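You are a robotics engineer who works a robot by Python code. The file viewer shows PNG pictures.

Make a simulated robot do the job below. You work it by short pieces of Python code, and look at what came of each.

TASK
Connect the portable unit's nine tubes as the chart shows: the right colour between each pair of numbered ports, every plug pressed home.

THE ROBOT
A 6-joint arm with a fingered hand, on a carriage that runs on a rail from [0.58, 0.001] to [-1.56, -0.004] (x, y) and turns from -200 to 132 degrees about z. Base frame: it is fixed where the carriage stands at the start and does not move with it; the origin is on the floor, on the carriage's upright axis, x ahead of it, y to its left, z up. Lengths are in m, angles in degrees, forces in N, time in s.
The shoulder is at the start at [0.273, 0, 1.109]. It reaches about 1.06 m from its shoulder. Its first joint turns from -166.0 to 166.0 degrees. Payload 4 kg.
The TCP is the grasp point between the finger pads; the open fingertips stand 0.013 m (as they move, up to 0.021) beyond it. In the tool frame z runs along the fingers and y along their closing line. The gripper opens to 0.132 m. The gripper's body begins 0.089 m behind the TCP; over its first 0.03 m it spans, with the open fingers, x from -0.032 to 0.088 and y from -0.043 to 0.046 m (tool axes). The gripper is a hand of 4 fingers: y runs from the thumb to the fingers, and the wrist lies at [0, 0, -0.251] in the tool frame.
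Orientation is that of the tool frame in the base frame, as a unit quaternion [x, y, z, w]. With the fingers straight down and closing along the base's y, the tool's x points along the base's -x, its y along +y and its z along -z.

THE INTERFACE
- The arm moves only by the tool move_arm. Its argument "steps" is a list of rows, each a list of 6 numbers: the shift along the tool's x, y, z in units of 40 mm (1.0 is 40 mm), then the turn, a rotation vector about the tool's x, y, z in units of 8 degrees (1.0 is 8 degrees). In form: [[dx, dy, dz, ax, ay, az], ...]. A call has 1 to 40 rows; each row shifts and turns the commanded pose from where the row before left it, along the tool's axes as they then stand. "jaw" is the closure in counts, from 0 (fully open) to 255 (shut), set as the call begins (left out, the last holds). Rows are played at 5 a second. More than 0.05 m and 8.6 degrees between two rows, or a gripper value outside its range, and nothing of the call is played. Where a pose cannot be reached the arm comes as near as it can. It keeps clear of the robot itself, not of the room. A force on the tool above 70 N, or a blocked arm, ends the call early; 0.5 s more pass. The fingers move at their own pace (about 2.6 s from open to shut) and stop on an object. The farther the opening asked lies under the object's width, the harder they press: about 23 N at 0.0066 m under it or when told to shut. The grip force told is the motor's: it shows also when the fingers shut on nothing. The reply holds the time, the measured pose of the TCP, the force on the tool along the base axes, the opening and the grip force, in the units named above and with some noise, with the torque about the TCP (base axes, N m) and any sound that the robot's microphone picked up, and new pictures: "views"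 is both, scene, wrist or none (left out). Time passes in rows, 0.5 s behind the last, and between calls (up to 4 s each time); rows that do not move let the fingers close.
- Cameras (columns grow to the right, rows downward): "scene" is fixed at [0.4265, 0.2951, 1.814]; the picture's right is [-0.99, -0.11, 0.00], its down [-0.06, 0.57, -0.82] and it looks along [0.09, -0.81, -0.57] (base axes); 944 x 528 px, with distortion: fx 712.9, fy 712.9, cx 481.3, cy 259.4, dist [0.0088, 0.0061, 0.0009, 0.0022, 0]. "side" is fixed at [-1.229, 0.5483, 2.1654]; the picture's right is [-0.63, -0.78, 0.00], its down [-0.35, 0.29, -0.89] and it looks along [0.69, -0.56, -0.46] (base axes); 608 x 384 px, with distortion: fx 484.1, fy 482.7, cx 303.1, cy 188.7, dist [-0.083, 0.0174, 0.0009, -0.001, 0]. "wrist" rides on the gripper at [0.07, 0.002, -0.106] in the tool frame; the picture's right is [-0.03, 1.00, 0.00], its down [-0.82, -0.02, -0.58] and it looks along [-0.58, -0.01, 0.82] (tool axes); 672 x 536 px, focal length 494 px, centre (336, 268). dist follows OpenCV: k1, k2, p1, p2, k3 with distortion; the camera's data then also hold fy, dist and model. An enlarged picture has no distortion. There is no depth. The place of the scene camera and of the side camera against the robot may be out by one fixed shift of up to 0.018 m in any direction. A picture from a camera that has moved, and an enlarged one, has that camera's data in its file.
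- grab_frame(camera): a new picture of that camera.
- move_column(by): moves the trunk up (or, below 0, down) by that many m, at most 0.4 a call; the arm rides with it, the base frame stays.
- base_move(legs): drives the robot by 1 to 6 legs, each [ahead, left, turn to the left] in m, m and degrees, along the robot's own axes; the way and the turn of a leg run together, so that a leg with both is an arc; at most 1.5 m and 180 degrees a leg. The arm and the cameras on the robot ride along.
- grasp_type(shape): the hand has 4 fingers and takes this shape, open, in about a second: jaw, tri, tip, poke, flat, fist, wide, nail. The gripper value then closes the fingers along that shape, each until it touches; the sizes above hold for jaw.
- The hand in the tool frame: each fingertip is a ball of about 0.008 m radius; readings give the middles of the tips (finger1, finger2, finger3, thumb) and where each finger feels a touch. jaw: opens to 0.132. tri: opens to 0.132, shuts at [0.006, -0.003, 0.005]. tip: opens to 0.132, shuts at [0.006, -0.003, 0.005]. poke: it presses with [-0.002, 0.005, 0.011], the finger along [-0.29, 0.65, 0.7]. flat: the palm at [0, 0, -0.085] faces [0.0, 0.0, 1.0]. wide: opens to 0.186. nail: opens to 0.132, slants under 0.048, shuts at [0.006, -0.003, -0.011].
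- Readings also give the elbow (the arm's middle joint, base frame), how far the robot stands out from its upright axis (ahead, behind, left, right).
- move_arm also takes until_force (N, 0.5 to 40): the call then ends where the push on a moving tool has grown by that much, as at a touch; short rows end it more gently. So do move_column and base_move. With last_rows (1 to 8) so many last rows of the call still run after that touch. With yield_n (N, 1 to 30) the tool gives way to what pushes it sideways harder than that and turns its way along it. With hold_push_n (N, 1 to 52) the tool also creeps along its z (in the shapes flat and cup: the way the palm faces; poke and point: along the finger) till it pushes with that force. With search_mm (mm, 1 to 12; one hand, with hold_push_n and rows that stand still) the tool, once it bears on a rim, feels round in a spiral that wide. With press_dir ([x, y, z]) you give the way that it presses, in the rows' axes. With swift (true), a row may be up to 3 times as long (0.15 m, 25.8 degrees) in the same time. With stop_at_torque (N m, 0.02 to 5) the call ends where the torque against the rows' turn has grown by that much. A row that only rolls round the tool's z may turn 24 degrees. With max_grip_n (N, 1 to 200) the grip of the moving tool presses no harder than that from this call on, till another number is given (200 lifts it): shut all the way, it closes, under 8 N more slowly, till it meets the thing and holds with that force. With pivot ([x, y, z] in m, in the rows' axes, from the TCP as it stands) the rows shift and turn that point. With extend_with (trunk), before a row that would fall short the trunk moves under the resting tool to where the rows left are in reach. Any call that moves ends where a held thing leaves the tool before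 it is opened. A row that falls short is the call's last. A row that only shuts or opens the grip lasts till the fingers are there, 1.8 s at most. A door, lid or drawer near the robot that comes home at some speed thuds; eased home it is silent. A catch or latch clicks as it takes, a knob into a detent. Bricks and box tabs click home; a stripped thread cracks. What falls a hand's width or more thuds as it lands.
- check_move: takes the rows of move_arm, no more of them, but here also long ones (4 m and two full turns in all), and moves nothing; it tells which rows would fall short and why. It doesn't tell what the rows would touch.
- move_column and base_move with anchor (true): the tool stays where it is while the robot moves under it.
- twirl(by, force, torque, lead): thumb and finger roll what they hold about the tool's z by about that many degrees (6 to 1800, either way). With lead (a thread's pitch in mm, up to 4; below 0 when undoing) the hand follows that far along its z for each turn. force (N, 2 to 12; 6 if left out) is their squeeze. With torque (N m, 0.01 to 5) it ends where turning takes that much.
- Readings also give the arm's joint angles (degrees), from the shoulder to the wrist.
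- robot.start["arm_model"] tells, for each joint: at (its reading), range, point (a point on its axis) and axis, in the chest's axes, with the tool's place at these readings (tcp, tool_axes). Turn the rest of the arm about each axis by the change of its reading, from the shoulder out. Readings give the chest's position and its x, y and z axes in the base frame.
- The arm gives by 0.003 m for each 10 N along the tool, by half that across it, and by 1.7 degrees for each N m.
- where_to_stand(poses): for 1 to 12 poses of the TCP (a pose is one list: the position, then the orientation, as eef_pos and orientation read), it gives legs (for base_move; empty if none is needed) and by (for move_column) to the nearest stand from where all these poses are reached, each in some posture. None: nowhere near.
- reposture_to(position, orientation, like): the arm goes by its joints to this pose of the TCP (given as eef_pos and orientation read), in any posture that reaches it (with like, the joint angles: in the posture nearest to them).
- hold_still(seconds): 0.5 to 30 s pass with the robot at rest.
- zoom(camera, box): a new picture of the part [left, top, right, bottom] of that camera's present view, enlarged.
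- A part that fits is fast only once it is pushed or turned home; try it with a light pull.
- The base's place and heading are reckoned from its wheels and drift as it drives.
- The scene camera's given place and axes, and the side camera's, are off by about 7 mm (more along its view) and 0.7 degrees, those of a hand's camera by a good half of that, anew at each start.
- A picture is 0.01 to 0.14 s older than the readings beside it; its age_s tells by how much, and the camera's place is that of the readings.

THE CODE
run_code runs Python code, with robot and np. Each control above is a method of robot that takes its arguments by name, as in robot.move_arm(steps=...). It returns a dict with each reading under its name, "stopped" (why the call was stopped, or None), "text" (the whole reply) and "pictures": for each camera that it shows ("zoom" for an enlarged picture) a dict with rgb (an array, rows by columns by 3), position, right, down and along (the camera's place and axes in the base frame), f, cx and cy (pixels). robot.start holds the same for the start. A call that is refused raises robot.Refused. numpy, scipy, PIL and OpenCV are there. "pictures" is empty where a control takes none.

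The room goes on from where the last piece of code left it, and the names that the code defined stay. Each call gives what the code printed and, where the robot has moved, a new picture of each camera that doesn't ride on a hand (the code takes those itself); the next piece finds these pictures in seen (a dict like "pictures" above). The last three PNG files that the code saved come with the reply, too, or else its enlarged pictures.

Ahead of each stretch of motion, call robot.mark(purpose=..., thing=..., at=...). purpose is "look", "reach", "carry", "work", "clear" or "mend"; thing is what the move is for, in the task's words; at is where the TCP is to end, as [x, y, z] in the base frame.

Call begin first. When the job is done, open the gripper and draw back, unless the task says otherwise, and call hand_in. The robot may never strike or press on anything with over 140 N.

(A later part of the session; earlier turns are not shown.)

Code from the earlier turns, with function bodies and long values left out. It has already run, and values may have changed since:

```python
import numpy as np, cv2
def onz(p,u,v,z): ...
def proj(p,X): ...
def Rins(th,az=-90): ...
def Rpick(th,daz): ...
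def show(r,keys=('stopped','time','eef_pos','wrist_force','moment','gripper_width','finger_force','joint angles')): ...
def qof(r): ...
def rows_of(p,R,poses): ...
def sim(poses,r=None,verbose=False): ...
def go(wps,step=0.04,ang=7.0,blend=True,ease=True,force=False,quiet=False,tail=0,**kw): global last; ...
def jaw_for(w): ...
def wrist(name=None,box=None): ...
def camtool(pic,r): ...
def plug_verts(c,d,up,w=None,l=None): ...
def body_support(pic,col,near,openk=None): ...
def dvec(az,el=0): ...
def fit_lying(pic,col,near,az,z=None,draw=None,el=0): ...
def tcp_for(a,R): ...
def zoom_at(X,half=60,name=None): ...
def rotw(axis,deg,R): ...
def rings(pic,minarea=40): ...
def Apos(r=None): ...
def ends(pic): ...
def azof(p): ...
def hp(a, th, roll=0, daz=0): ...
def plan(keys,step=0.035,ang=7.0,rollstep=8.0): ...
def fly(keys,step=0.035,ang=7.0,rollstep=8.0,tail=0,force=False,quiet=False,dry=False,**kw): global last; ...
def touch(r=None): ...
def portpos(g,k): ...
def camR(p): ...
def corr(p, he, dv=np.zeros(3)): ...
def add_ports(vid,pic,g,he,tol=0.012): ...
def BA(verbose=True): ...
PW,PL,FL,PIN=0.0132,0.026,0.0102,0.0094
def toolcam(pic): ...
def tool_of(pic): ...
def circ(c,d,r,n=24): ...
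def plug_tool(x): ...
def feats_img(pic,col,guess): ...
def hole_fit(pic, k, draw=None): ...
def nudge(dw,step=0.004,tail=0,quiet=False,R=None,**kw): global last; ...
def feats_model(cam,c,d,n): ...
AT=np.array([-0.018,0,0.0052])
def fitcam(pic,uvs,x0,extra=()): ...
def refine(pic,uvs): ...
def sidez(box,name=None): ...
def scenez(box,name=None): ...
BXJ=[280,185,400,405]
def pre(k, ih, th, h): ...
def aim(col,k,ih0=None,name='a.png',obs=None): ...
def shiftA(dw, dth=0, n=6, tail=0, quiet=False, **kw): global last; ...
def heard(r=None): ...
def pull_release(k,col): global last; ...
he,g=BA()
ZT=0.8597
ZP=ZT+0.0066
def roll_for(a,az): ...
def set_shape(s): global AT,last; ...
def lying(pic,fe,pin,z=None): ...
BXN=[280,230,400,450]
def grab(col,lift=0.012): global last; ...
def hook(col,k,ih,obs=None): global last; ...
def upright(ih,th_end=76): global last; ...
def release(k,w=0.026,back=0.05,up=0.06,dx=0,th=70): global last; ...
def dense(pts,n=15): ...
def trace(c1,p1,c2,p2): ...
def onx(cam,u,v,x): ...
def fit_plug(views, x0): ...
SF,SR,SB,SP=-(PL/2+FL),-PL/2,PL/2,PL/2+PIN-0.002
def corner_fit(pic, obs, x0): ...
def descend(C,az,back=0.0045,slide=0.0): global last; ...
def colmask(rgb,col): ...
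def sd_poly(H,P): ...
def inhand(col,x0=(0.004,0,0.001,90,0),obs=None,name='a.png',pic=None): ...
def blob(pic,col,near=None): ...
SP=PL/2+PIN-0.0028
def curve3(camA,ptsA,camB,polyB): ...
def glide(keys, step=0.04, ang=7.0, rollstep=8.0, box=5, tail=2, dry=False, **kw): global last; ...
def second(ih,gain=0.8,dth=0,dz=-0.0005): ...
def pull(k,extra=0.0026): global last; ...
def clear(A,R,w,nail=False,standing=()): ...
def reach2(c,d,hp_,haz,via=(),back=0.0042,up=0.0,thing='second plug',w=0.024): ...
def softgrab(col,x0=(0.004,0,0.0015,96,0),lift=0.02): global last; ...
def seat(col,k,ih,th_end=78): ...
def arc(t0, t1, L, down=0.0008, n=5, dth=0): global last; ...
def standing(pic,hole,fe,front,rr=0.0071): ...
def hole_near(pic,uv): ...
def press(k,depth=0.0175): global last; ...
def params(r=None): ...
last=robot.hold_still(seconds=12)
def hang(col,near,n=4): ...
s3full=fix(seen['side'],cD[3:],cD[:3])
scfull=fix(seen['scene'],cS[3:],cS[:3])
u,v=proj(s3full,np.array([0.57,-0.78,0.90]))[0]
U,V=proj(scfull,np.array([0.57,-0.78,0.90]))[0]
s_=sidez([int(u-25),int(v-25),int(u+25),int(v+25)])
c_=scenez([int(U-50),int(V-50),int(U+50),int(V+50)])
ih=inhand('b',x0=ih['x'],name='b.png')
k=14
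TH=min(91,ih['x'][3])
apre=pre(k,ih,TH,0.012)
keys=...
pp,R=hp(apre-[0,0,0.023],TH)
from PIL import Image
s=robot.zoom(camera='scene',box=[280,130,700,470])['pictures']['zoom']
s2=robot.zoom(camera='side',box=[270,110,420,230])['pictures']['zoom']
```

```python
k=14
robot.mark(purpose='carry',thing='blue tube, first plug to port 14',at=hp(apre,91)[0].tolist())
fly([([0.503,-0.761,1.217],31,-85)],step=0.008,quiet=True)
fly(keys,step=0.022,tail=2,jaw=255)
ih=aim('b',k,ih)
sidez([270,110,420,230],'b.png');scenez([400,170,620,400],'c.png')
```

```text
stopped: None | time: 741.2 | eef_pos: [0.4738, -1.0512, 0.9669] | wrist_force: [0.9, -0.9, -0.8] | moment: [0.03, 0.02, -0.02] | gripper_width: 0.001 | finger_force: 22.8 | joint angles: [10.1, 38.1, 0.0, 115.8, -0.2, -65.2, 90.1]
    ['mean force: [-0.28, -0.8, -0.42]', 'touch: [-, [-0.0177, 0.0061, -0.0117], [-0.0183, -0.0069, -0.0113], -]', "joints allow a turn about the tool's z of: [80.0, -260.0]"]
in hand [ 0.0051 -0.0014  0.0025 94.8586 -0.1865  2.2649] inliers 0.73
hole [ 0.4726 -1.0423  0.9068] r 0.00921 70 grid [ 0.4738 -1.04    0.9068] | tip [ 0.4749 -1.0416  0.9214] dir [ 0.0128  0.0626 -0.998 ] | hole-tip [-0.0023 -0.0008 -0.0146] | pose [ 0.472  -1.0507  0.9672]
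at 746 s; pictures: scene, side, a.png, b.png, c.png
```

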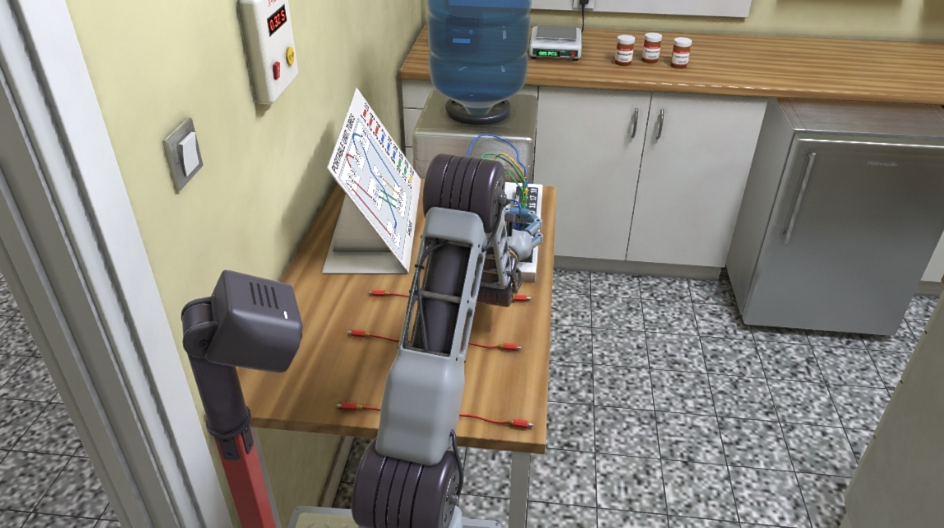

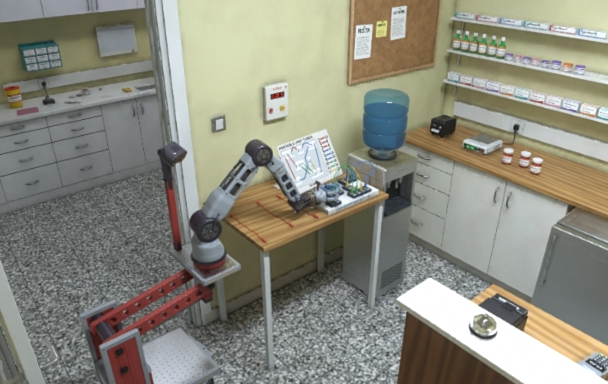

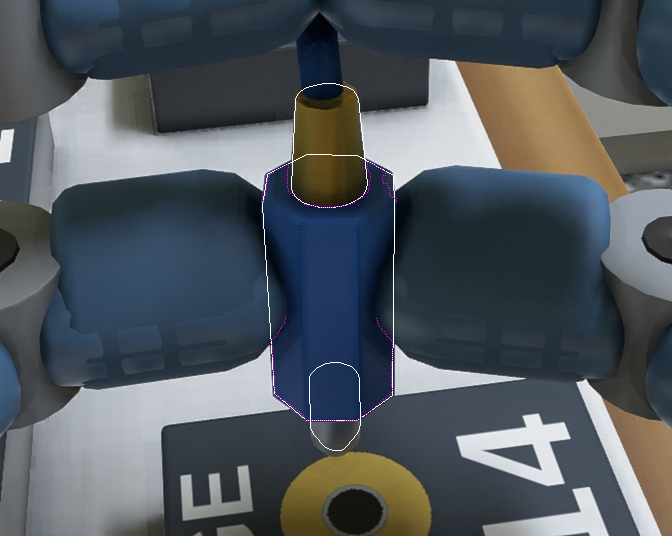

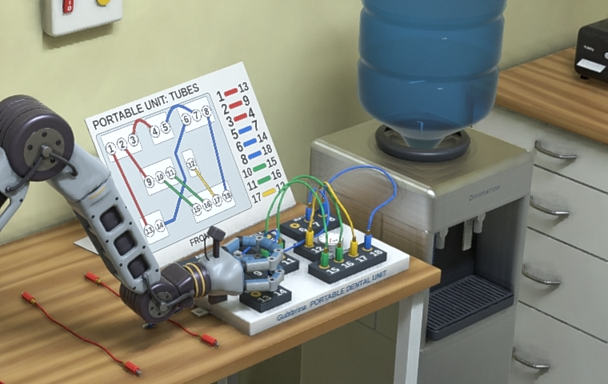

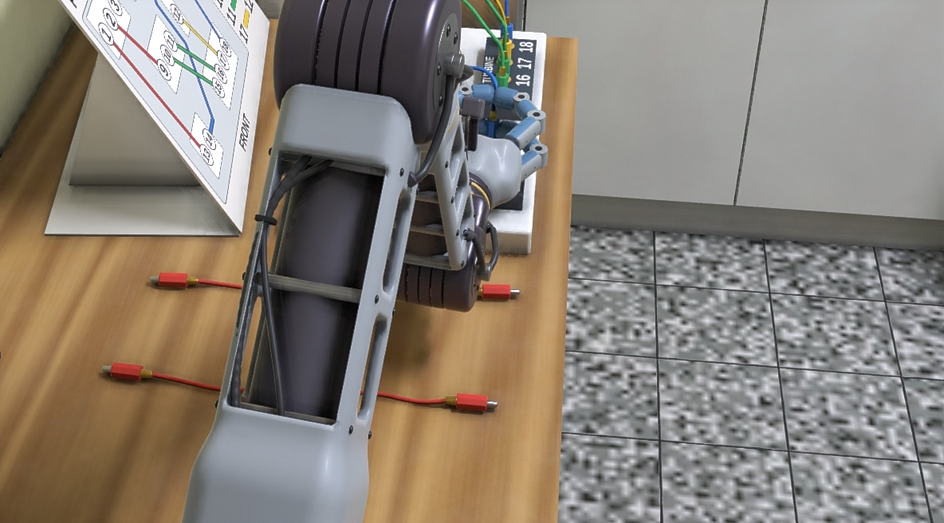

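```python
robot.mark(purpose='work',thing='blue plug into port 14',at=(np.array(last['eef_pos'])+ih['delta']-[0,0,0.009]).tolist())
dl=ih['delta']
# pitch by 1.5 deg on the way down, about the pin
shiftA(dl+[0,0.0005,0.004]+np.array([0,0.0007,0]),dth=1.5,n=3,tail=2)
ih=aim('b',k,ih)
sidez([305,155,385,215],'b.png')
```

```text
stopped: None | time: 747.1 | eef_pos: [0.4709, -1.051, 0.9569] | wrist_force: [1.1, 0.0, -0.1] | moment: [-0.03, 0.01, 0.03] | gripper_width: 0.001 | finger_force: 22.9 | joint angles: [10.5, 40.0, 0.0, 115.8, -0.5, -68.3, 90.6]
    ['mean force: [0.24, 0.45, -0.06]', 'touch: [-, [-0.0187, 0.0052, -0.0114], [-0.0176, -0.0064, -0.012], -]', "joints allow a turn about the tool's z of: [80.0, -260.0]"]
in hand [ 0.0044 -0.0014  0.0017 94.4431 -0.3316  1.5625] inliers 0.74
hole [ 0.4741 -1.0419  0.9068] r 0.00918 58 grid [ 0.4738 -1.04    0.9068] | tip [ 0.4741 -1.0411  0.9108] dir [ 0.0173  0.029  -0.9994] | hole-tip [ 0.     -0.0008 -0.004 ] | pose [ 0.471  -1.0495  0.9561]
at 752 s; pictures: scene, side, a.png, b.png
```

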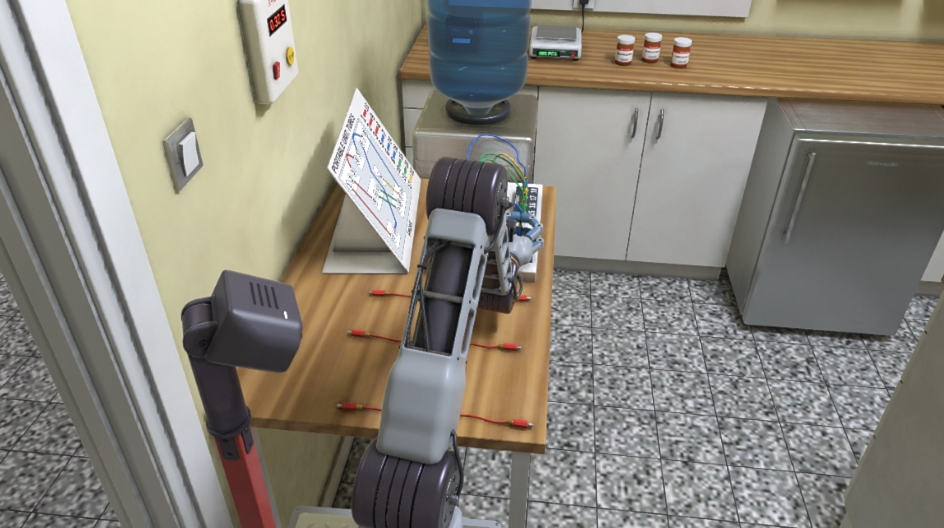

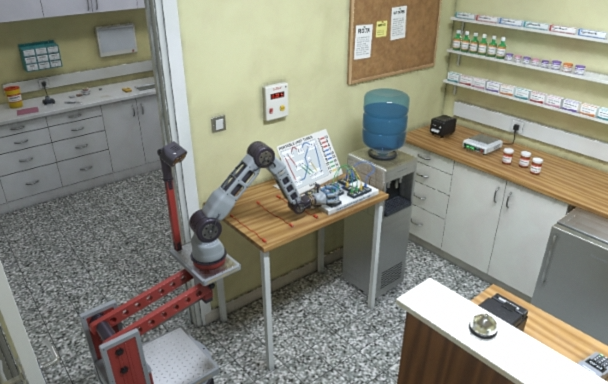

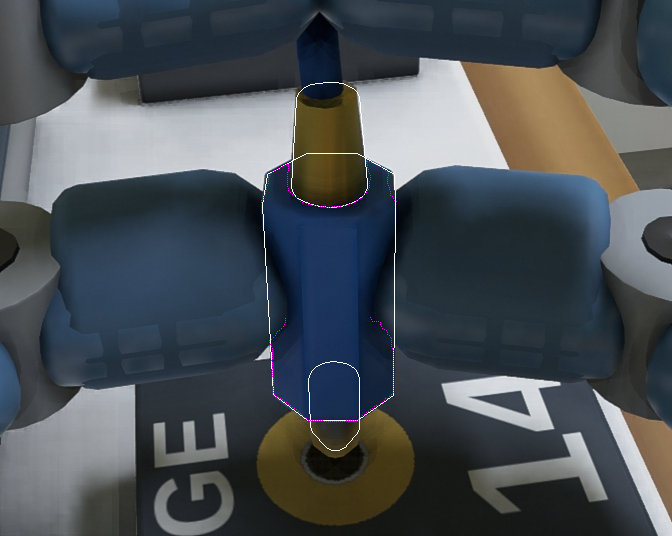

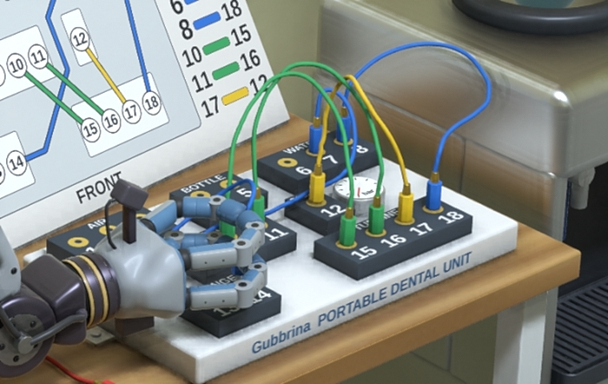

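```python
nudge([0,-0.0007,-0.0095],step=0.0012,until_force=2.5)
ih=aim('b',k,ih)
```

```text
stopped: stopped in row 8: the force on the tool changed by as much as was asked; the commanded pose now lies on the row's line, as far along as the tool got | time: 758.6 | eef_pos: [0.4708, -1.0513, 0.9499] | wrist_force: [0.4, -0.8, 0.1] | moment: [-0.07, -0.02, 0.02] | gripper_width: 0.0004 | finger_force: 23.2 | joint angles: [10.4, 40.9, 0.0, 115.5, -0.5, -69.0, 90.6]
    ['touch: [-, [-0.0176, 0.0058, -0.0131], [-0.017, -0.0075, -0.0115], -]', "joints allow a turn about the tool's z of: [80.0, -260.0]", "stopped in row 8: the force on the tool changed by as much as was asked; the commanded pose now lies on the row's line, as far along as the tool got"]
in hand [ 0.0043 -0.0014  0.002  92.37   -0.6296  1.5979] inliers 0.7
hole [ 0.4739 -1.0421  0.9068] r 0.00918 50 grid [ 0.4738 -1.04    0.9068] | tip [ 0.4738 -1.0439  0.9042] dir [ 0.0174 -0.0063 -0.9998] | hole-tip [0.0001 0.0018 0.0025] | pose [ 0.4708 -1.0511  0.9493]
at 759 s; pictures: scene, side, a.png
```

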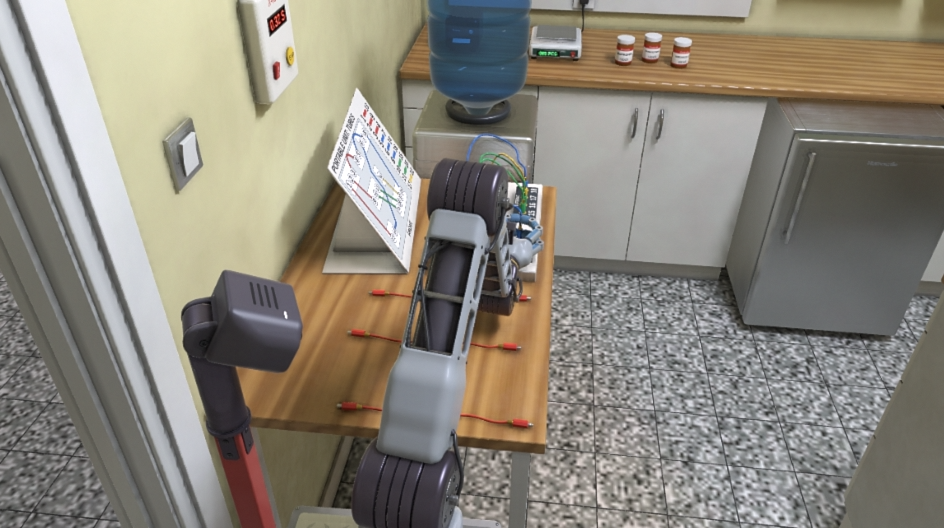

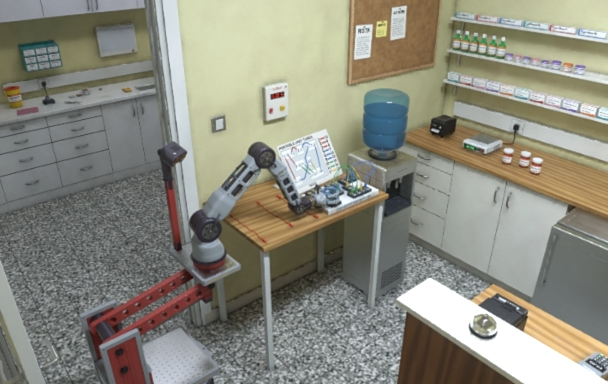

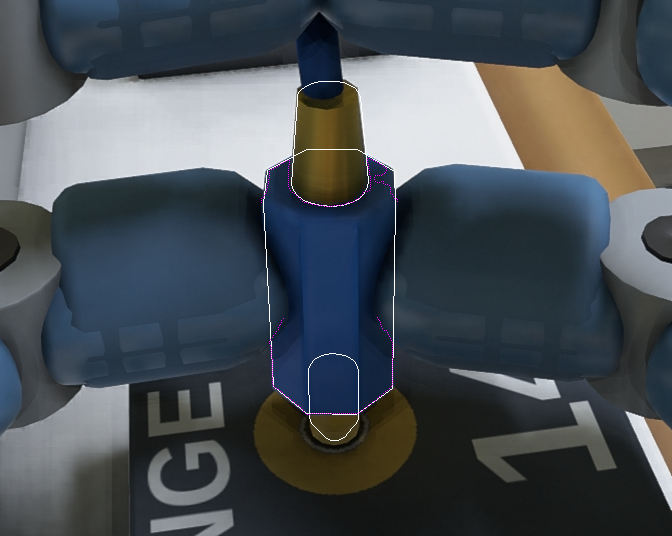

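```python
def press2(k,depth=0.0175,F=21):
    global last
    bx=BXJ if AT[2]>0 else BXN
    robot.mark(purpose='work',thing=f'plug into port {k}',at=(np.array(last['eef_pos'])-[0,0,0.008]).tolist())
    z0=wrist(None,bx);zs=last['eef_pos'][2]
    nudge([0,0,-depth],step=0.0017,tail=2,until_force=F);snap=any('snap' in h for h in heard())
    z1=wrist(None,bx);print('went',round(zs-last['eef_pos'][2],4),'snap',snap)
    Image.fromarray(np.concatenate([q['rgb'][:,130:540] for q in(z0,z1)],1)).save('a.png')
    return snap
sn=press2(14)
```

```text
stopped: None | time: 762.5 | eef_pos: [0.471, -1.0496, 0.9403] | wrist_force: [1.6, 0.4, 17.3] | moment: [0.18, -0.07, 0.0] | gripper_width: 0.0003 | finger_force: 22.7 | joint angles: [10.4, 42.2, 0.0, 115.4, -0.5, -70.6, 90.6]
    ['mean force: [1.43, -0.03, 17.33]', 'touch: [-, [-0.0177, 0.0056, -0.0116], [-0.0174, -0.0071, -0.0117], -]', "joints allow a turn about the tool's z of: [80.0, -260.0]", 'heard: snap']
went 0.0096 snap True
at 763 s; pictures: scene, side, a.png
```

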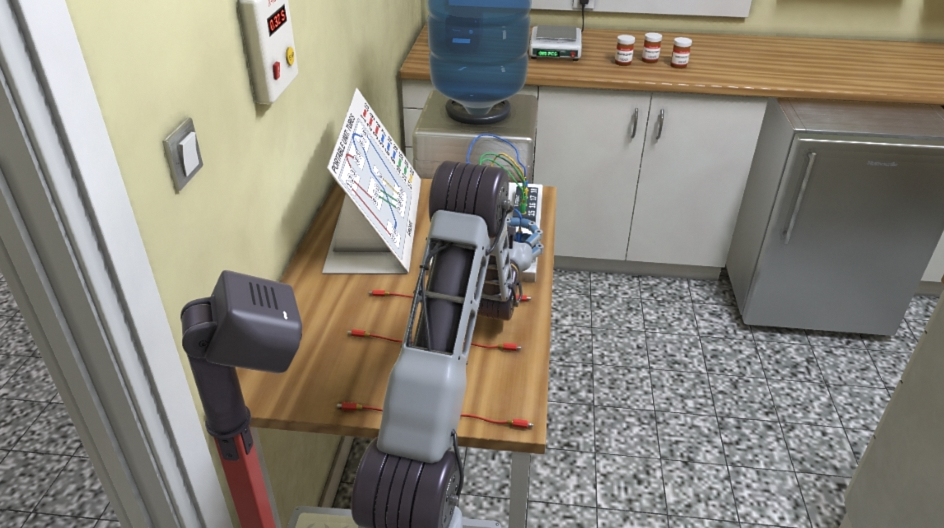

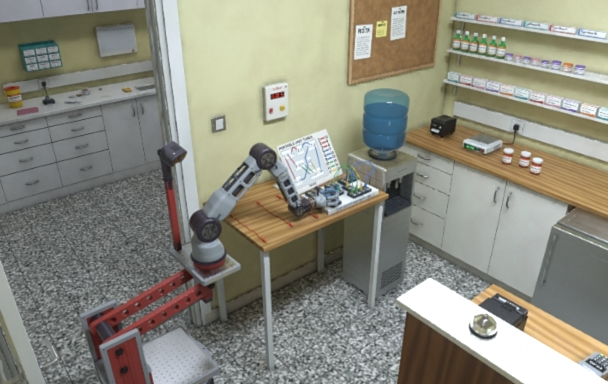

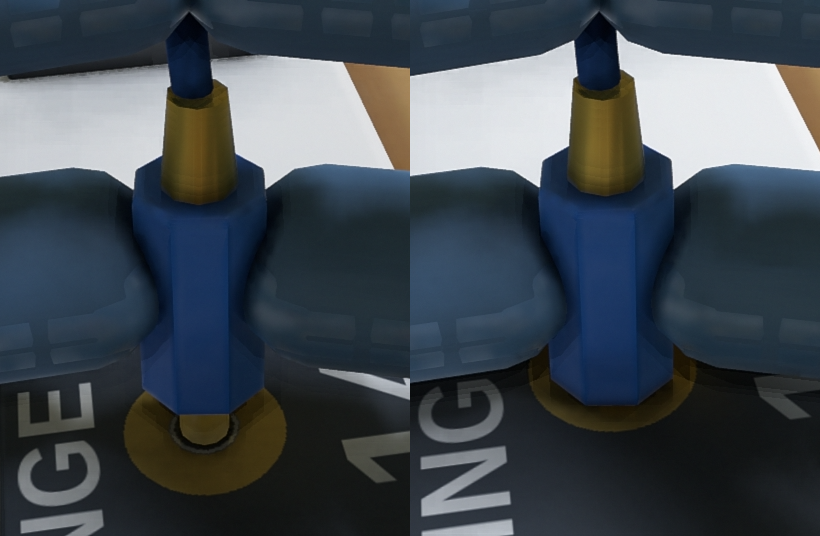

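```python
ok=pull(14,extra=0.002);print(ok)
wrist('a.png');sidez([285,160,365,220],'b.png');scenez([440,190,560,330],'c.png')
```

```text
pull -8.9 rose 0.0031 [] None
False
at 764 s; pictures: scene, side, a.png, b.png, c.png
```

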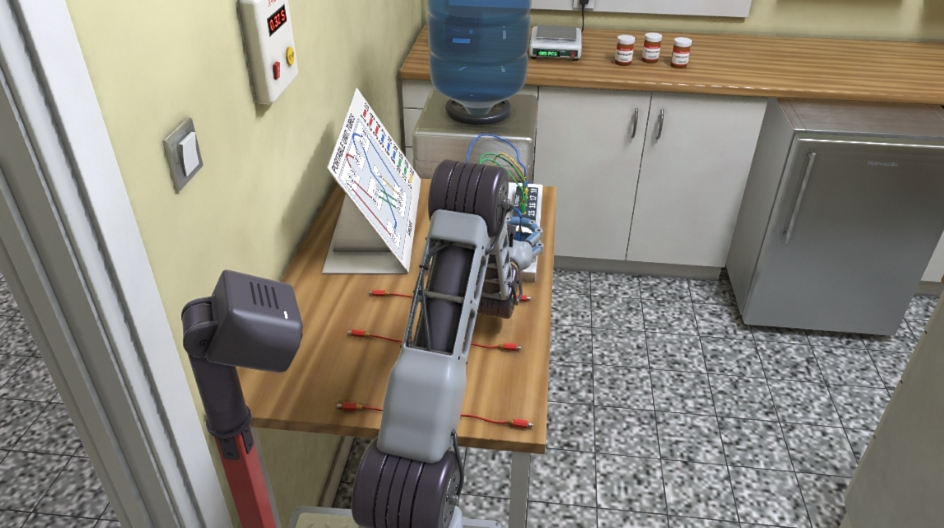

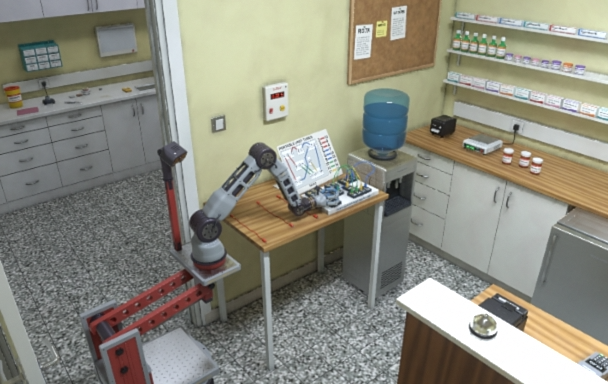

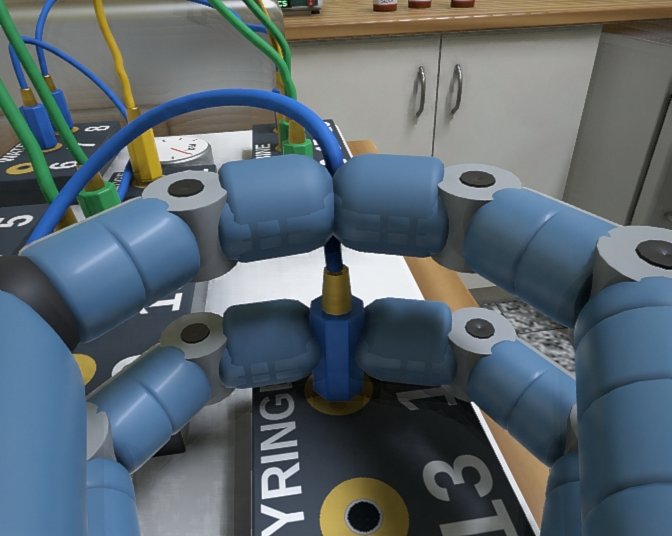

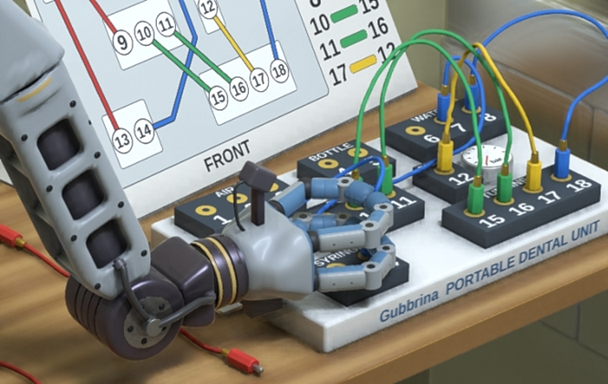

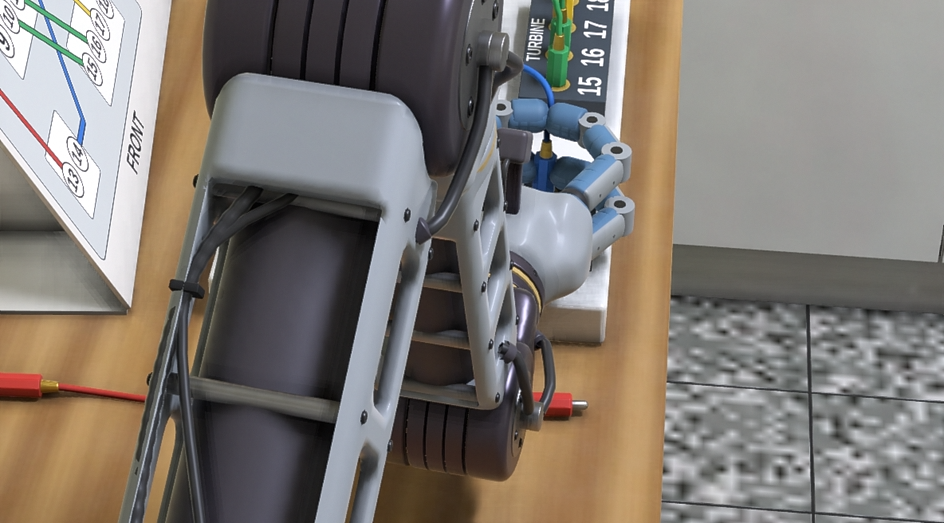

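```python
f=dvec(azof(portpos(g,14)));a=Apos()
robot.mark(purpose='clear',thing='blue plug in port 14',at=hp(a-f*0.12+[0.0,0,0.11],50)[0].tolist())
nudge([0,0,-0.003],jaw=jaw_for(0.028),tail=2,quiet=True);a=Apos()
fly([(a-f*0.028+[0,0,0.008],90,0),(a-f*0.07+[-0.004,0,0.05],76,0),(a-f*0.12+[0.0,0,0.11],50,0)],step=0.022,tail=1)
wrist('a.png');sidez([285,160,365,220],'b.png');scenez([400,190,560,380],'c.png');print(params())
```

```text
stopped: None | time: 767.3 | eef_pos: [0.4861, -0.9408, 1.042] | wrist_force: [0.1, -0.2, -1.0] | moment: [0.0, 0.0, 0.02] | gripper_width: 0.0283 | finger_force: 0.1 | joint angles: [10.3, 9.5, 0.0, 115.4, -0.9, 4.5, 90.7]
    ["joints allow a turn about the tool's z of: [90.0, -270.0]"]
[ 0.4889 -0.9215  1.0347 50.6394 -0.2893]
at 767 s; pictures: scene, side, a.png, b.png, c.png
```

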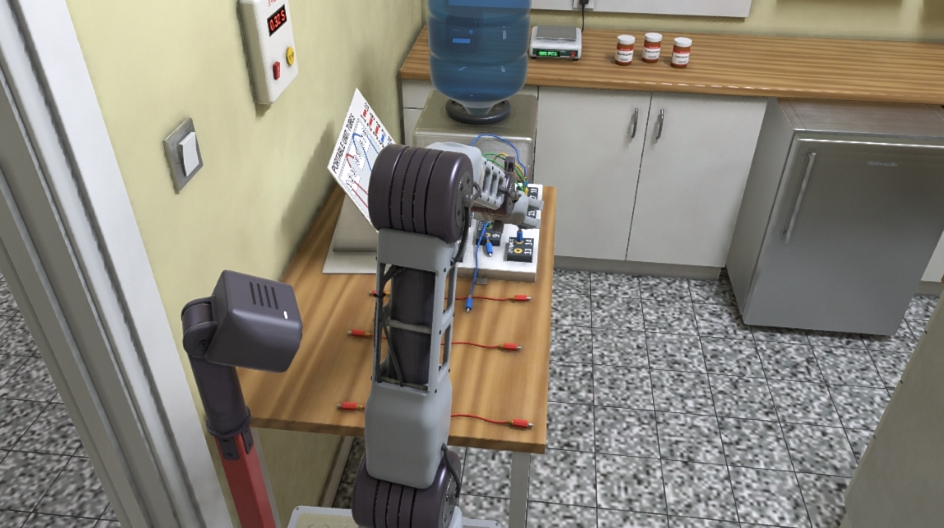

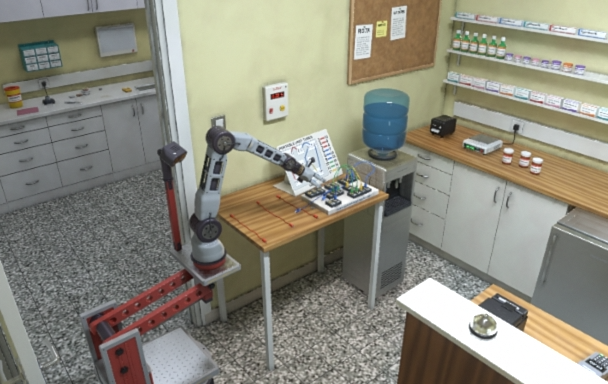

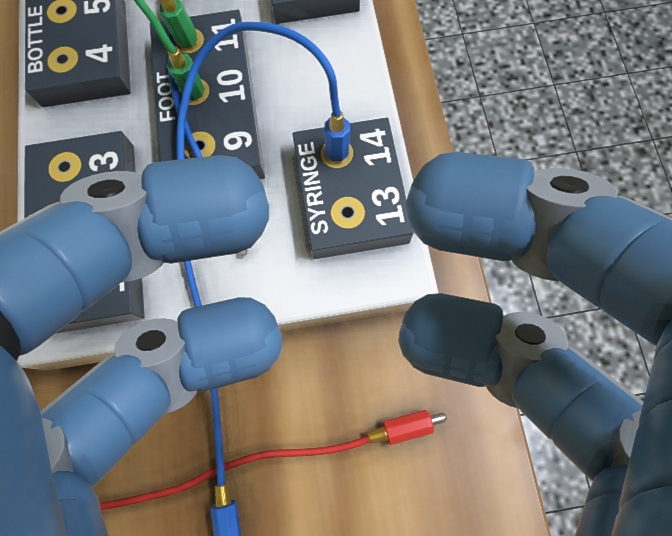

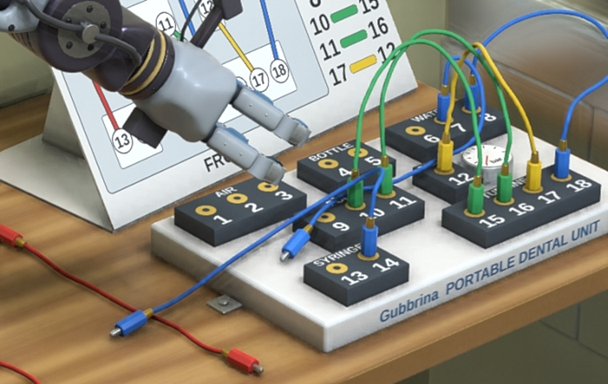

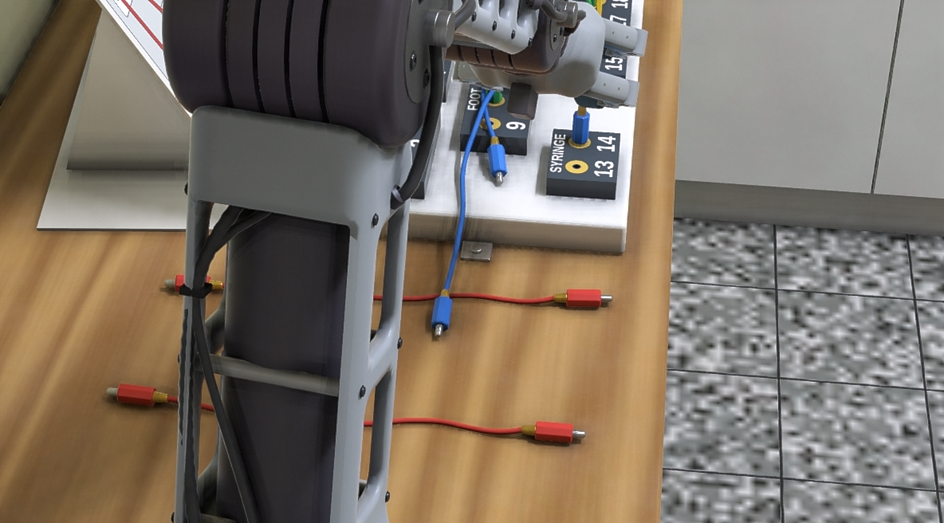

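```python
sc=scenez([445,280,495,325],'a.png');sd=sidez([292,202,312,218],'b.png');w_=wrist('c.png',[140,420,300,535])
print(SF,SR,SB,SP,FL)
```

```text
-0.0232 -0.013 0.013 0.0196 0.0102
at 767 s; pictures: a.png, b.png, c.png
```

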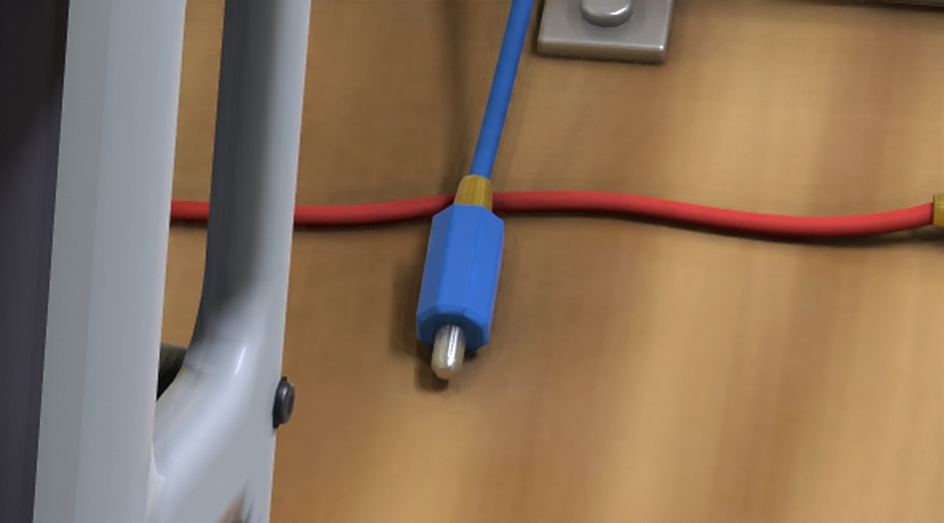

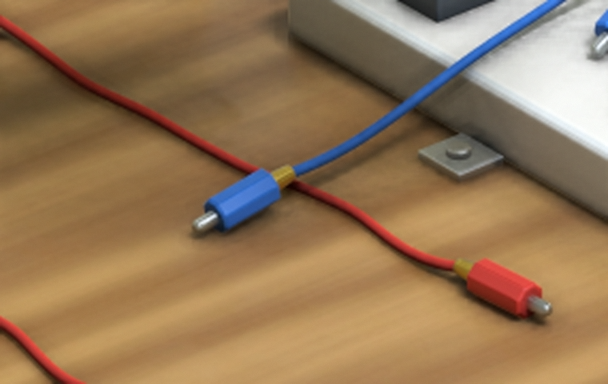

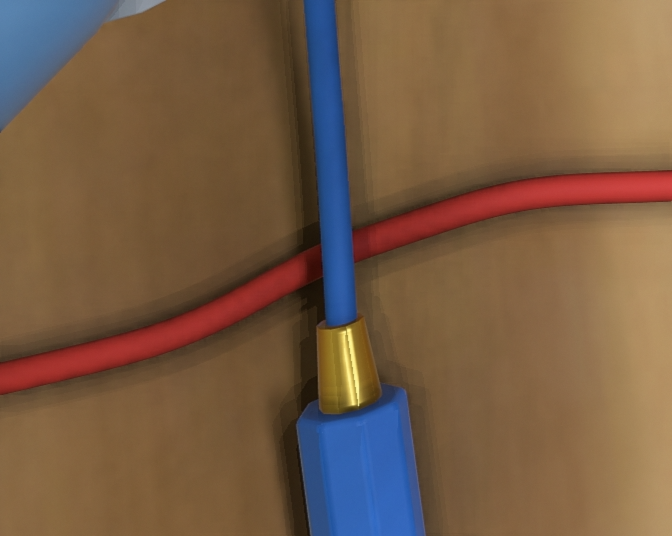

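```python
cw=corr(w_,he)
c,d=fit_plug([(cw,{SF:(341,322),SR:(351,400)},3),(sd,{SF:(294,171),SB:(215,214),SP:(202,225)},3),(sc,{SF:(478,180),SB:(452,332),SP:(446,366)},4)],[0.565,-0.85,0.867,85,0])
for uv in [(0,378),(150,340),(250,292),(340,253),(450,212),(560,188),(670,186)]:
    X=onz(cw,*uv,ZT+0.002);print(X.round(4),'along',round((X-c)@d,4),'lat',round(np.cross(d,X-c)[2],4))
print(roll_for(c,np.degrees(np.arctan2(d[1],d[0]))))
```

```text
centre [ 0.5643 -0.8536  0.8664] az,pitch [89.2 11. ] res [ 0.  -0.4  0.1  0.8  0.3 -0.3  0.9  0.9  0.5  0.1 -0.2  0.2 -0.5  0.4 -0.3 -1. ]
[ 0.6114 -0.8756  0.8617] along -0.0201 lat -0.0465
[ 0.5915 -0.8771  0.8617] along -0.0218 lat -0.027
[ 0.5779 -0.8808  0.8617] along -0.0257 lat -0.0137
[ 0.5656 -0.8837  0.8617] along -0.0287 lat -0.0017
[ 0.5506 -0.8864  0.8617] along -0.0316 lat 0.013
[ 0.5357 -0.8871  0.8617] along -0.0324 lat 0.0277
[ 0.5211 -0.885   0.8617] along -0.0305 lat 0.042
-0.9167142506779555
at 767 s; pictures: none, as the robot has not moved
```

```python
cw0=cw;C=c.copy();az=89.2;rl=roll_for(C,az)
robot.mark(purpose='reach',thing='second plug of the blue tube',at=tcp_for(C+[0,-0.005,0.002],Rpick(90,az)).tolist())
fly([([0.535,-0.875,0.99],22,rl/2),(C+[0,-0.005,0.05],0,rl)],step=0.03,tail=2,jaw=jaw_for(0.018))
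w1=wrist('a.png',[270,300,410,535]);sd=sidez([292,202,312,218],'b.png')
```

```text
stopped: None | time: 769.6 | eef_pos: [0.5646, -0.8744, 0.9054] | wrist_force: [-0.1, 0.8, 0.1] | moment: [-0.02, -0.02, 0.01] | gripper_width: 0.017 | finger_force: 0.1 | joint angles: [3.5, 27.1, 0.0, 96.6, 0.1, 56.8, 88.7]
    ['mean force: [-0.39, -0.47, -0.39]', "joints allow a turn about the tool's z of: [80.0, -260.0]"]
at 770 s; pictures: scene, side, a.png, b.png
```

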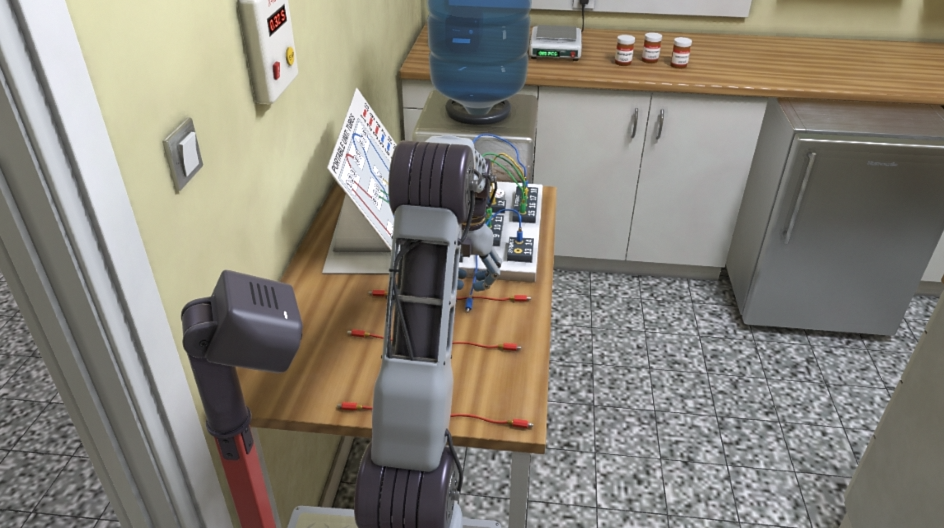

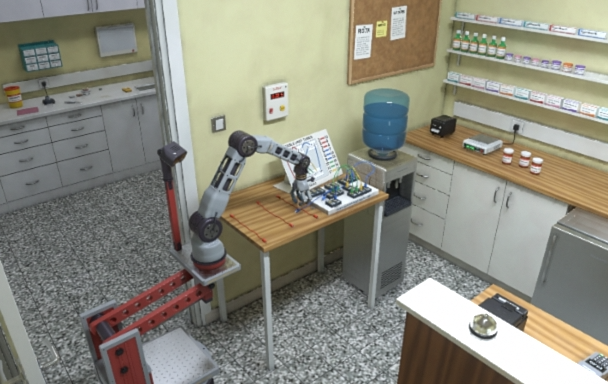

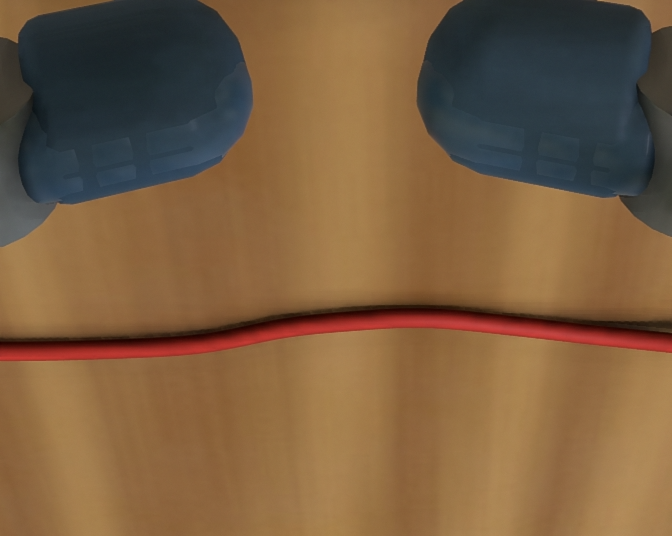

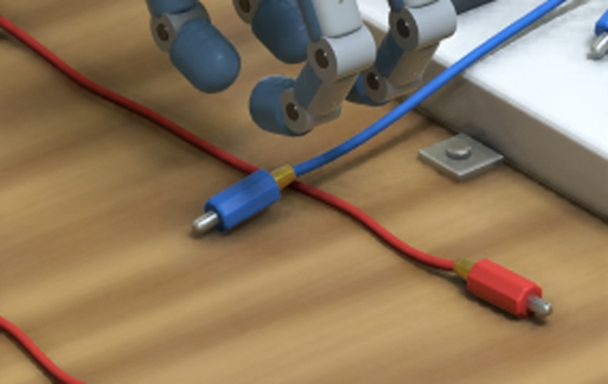

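```python
w1=wrist('a.png',[270,130,410,310]);print(proj(corr(w1,he),c))
```

```text
[[351.3658 335.514 ]]
at 770 s; pictures: a.png
```

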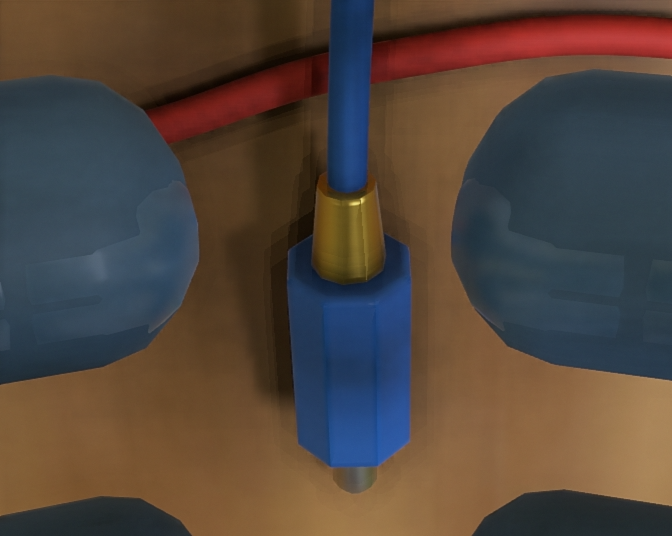

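```python
c1=corr(w1,he)
c,d=fit_plug([(cw0,{SF:(341,322),SR:(351,400)},3),(c1,{SF:(347,183),SR:(349,266),SP:(355,470)},2),(sd,{SF:(294,171),SB:(215,214),SP:(202,225)},4),(sc,{SF:(478,180),SB:(452,332),SP:(446,366)},5)],[0.565,-0.85,0.867,85,10])
print(Apos(),params())
```

```text
centre [ 0.5642 -0.8527  0.8683] az,pitch [89.7 10.6] res [-1.2  2.6 -0.8  4.   1.  -0.6  0.8 -2.6  0.1 -0.5 -0.2 -1.1  0.3 -0.3  0.  -0.9 -0.4 -0.8 -0.3 -0.8 -0.  -1.9]
[ 0.5647 -0.8565  0.916 ] [ 0.5647 -0.8565  0.916  -0.3282 -1.2127]
at 770 s; pictures: none, as the robot has not moved
```

```python
az=89.7;R=Rpick(90,az);A=c-d*0.005;A[2]=0.8707
robot.mark(purpose='reach',thing='second plug of the blue tube',at=tcp_for(A,R).tolist())
go([(tcp_for(A+[0,0,0.013],R),R)],step=0.015,tail=1,quiet=True)
e=A+[0,0,0.013]-Apos();print('err',e.round(4))
nudge(np.array([0,0,-0.013])+e*0.6,step=0.004,until_force=4,tail=2);print(Apos(),A)
w2=wrist('a.png',BXN);sidez([292,202,312,218],'b.png')
```

```text
err [0.0003 0.0005 0.0006]
stopped: None | time: 772.2 | eef_pos: [0.5639, -0.8759, 0.8593] | wrist_force: [0.0, 0.0, 0.4] | moment: [0.0, 0.02, 0.0] | gripper_width: 0.017 | finger_force: 0.0 | joint angles: [3.6, 30.3, 0.0, 98.9, 0.1, 51.2, 88.6]
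    ['mean force: [-0.04, 0.26, -0.17]', "joints allow a turn about the tool's z of: [80.0, -260.0]"]
[ 0.564  -0.858   0.8699] [ 0.5642 -0.8577  0.8707]
at 772 s; pictures: scene, side, a.png, b.png
```

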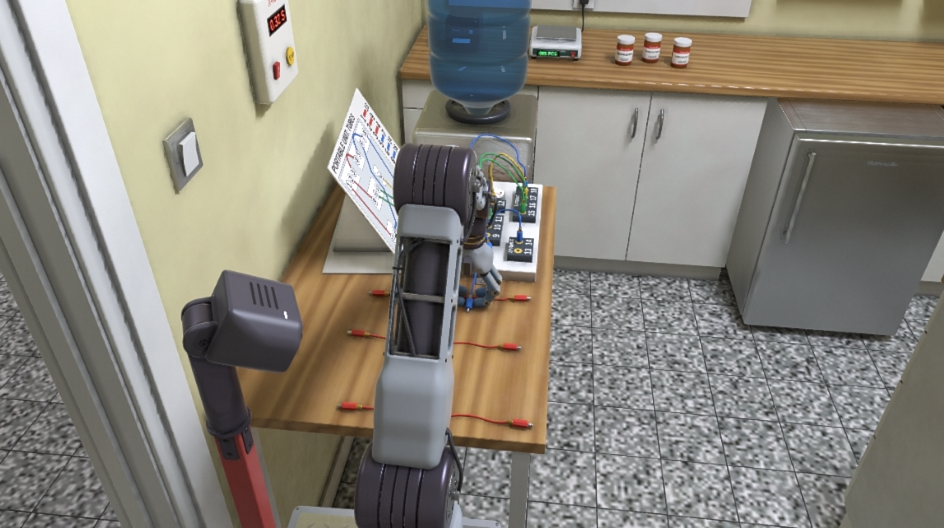

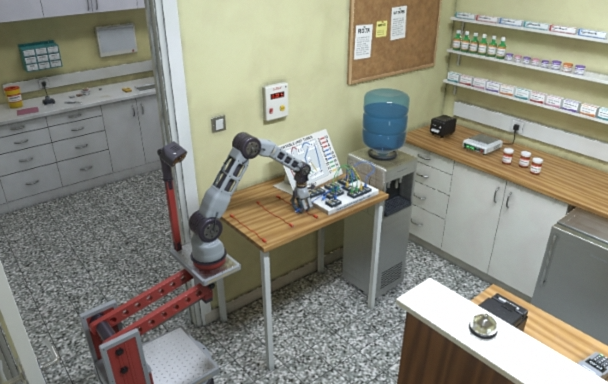

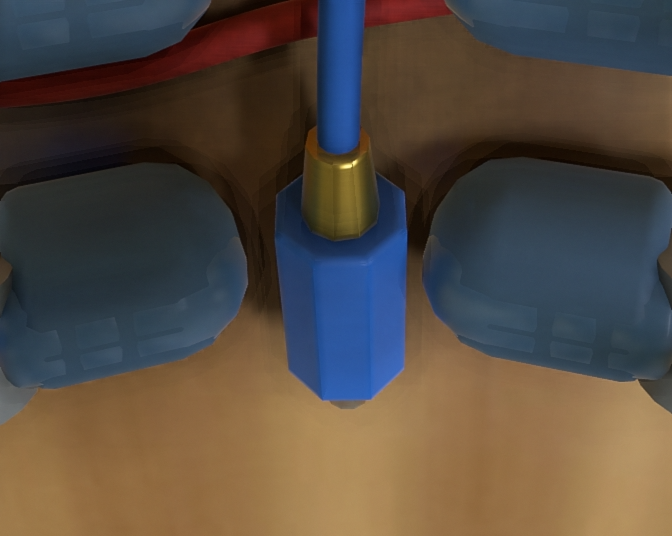

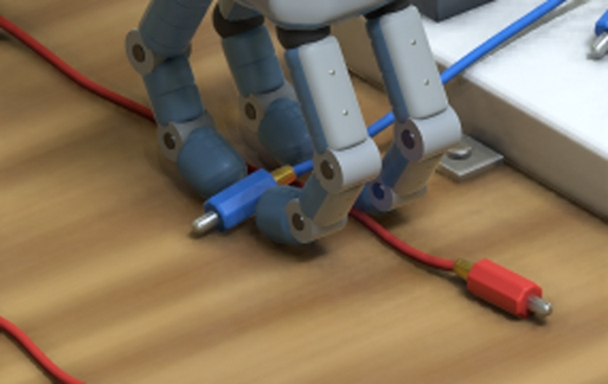

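```python
t=inhand('b',x0=(0.005,0,0.001,80,0),pic=w2,name='a.png');print(last['fingertips'])
```

```text
in hand [ 0.0099 -0.0002  0.0042 79.3595  0.3198  0.08  ] inliers 0.86
[[0.0181, 0.0164, -0.0106], [-0.0177, 0.0164, -0.011], [-0.0174, -0.0164, -0.011], [0.0188, -0.0165, -0.011]]
at 772 s; pictures: a.png
```

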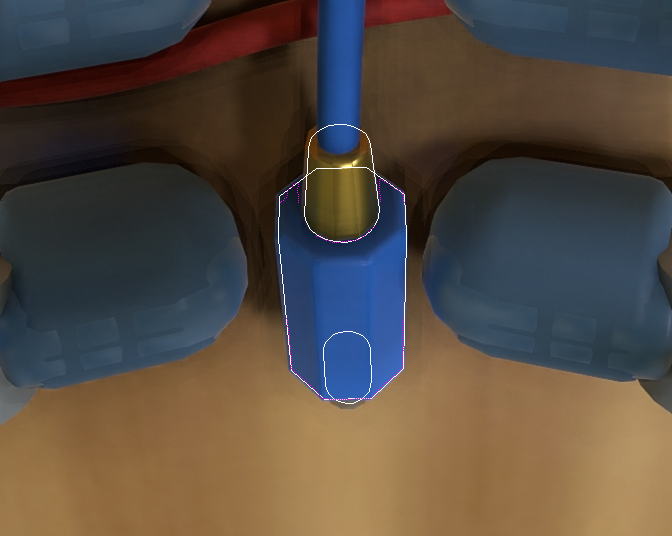

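```python
nudge([0,0,0.0008],tail=3,jaw=255,max_grip_n=6)
last=robot.move_arm(steps=[[0]*6]*2,jaw=255,max_grip_n=200);show(last)
robot.mark(purpose='carry',thing='second plug of the blue tube',at=(np.array(last['eef_pos'])+[0,0,0.025]).tolist())
nudge([0,-0.003,0.025],step=0.008,tail=1);print(last['fingertips'])
ih=inhand('b',x0=(0.005,0,0.001,82,0),name='a.png');wrist('b.png')
```

```text
stopped: None | time: 773.8 | eef_pos: [0.5648, -0.8773, 0.8626] | wrist_force: [0.4, -0.2, 0.4] | moment: [-0.02, -0.01, 0.0] | gripper_width: 0.0036 | finger_force: 6.0 | joint angles: [3.6, 30.2, 0.0, 98.9, 0.1, 51.3, 88.6]
    ['mean force: [-0.16, 0.11, 0.3]', 'touch: [-, [-0.0194, 0.0073, -0.0111], [-0.0184, -0.0062, -0.011], -]', "joints allow a turn about the tool's z of: [80.0, -260.0]"]
stopped: None | time: 774.7 | eef_pos: [0.5649, -0.8773, 0.8626] | wrist_force: [-1.0, 0.5, 0.1] | moment: [-0.01, -0.01, -0.02] | gripper_width: 0.0042 | finger_force: 22.9 | joint angles: [3.6, 30.2, 0.0, 98.9, 0.1, 51.3, 88.6]
    ['mean force: [-0.03, 0.21, -0.42]', 'touch: [-, [-0.0178, 0.0074, -0.0125], [-0.018, -0.0058, -0.0121], -]', "joints allow a turn about the tool's z of: [80.0, -260.0]"]
stopped: None | time: 776.1 | eef_pos: [0.564, -0.8801, 0.8868] | wrist_force: [0.8, -0.4, 0.0] | moment: [0.02, -0.01, -0.01] | gripper_width: 0.0037 | finger_force: 22.6 | joint angles: [3.6, 28.6, 0.0, 97.0, 0.1, 54.7, 88.6]
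    ['touch: [-, [-0.0179, 0.0077, -0.0132], [-0.0183, -0.0057, -0.0115], -]', "joints allow a turn about the tool's z of: [80.0, -260.0]"]
[[0.0171, 0.0062, -0.0115], [-0.0181, 0.0111, -0.0115], [-0.0172, -0.0112, -0.0131], [0.0193, -0.0067, -0.012]]
in hand [ 0.01   -0.0008  0.0023 80.4549  0.1578 -0.9935] inliers 0.86
at 778 s; pictures: scene, side, a.png, b.png
```

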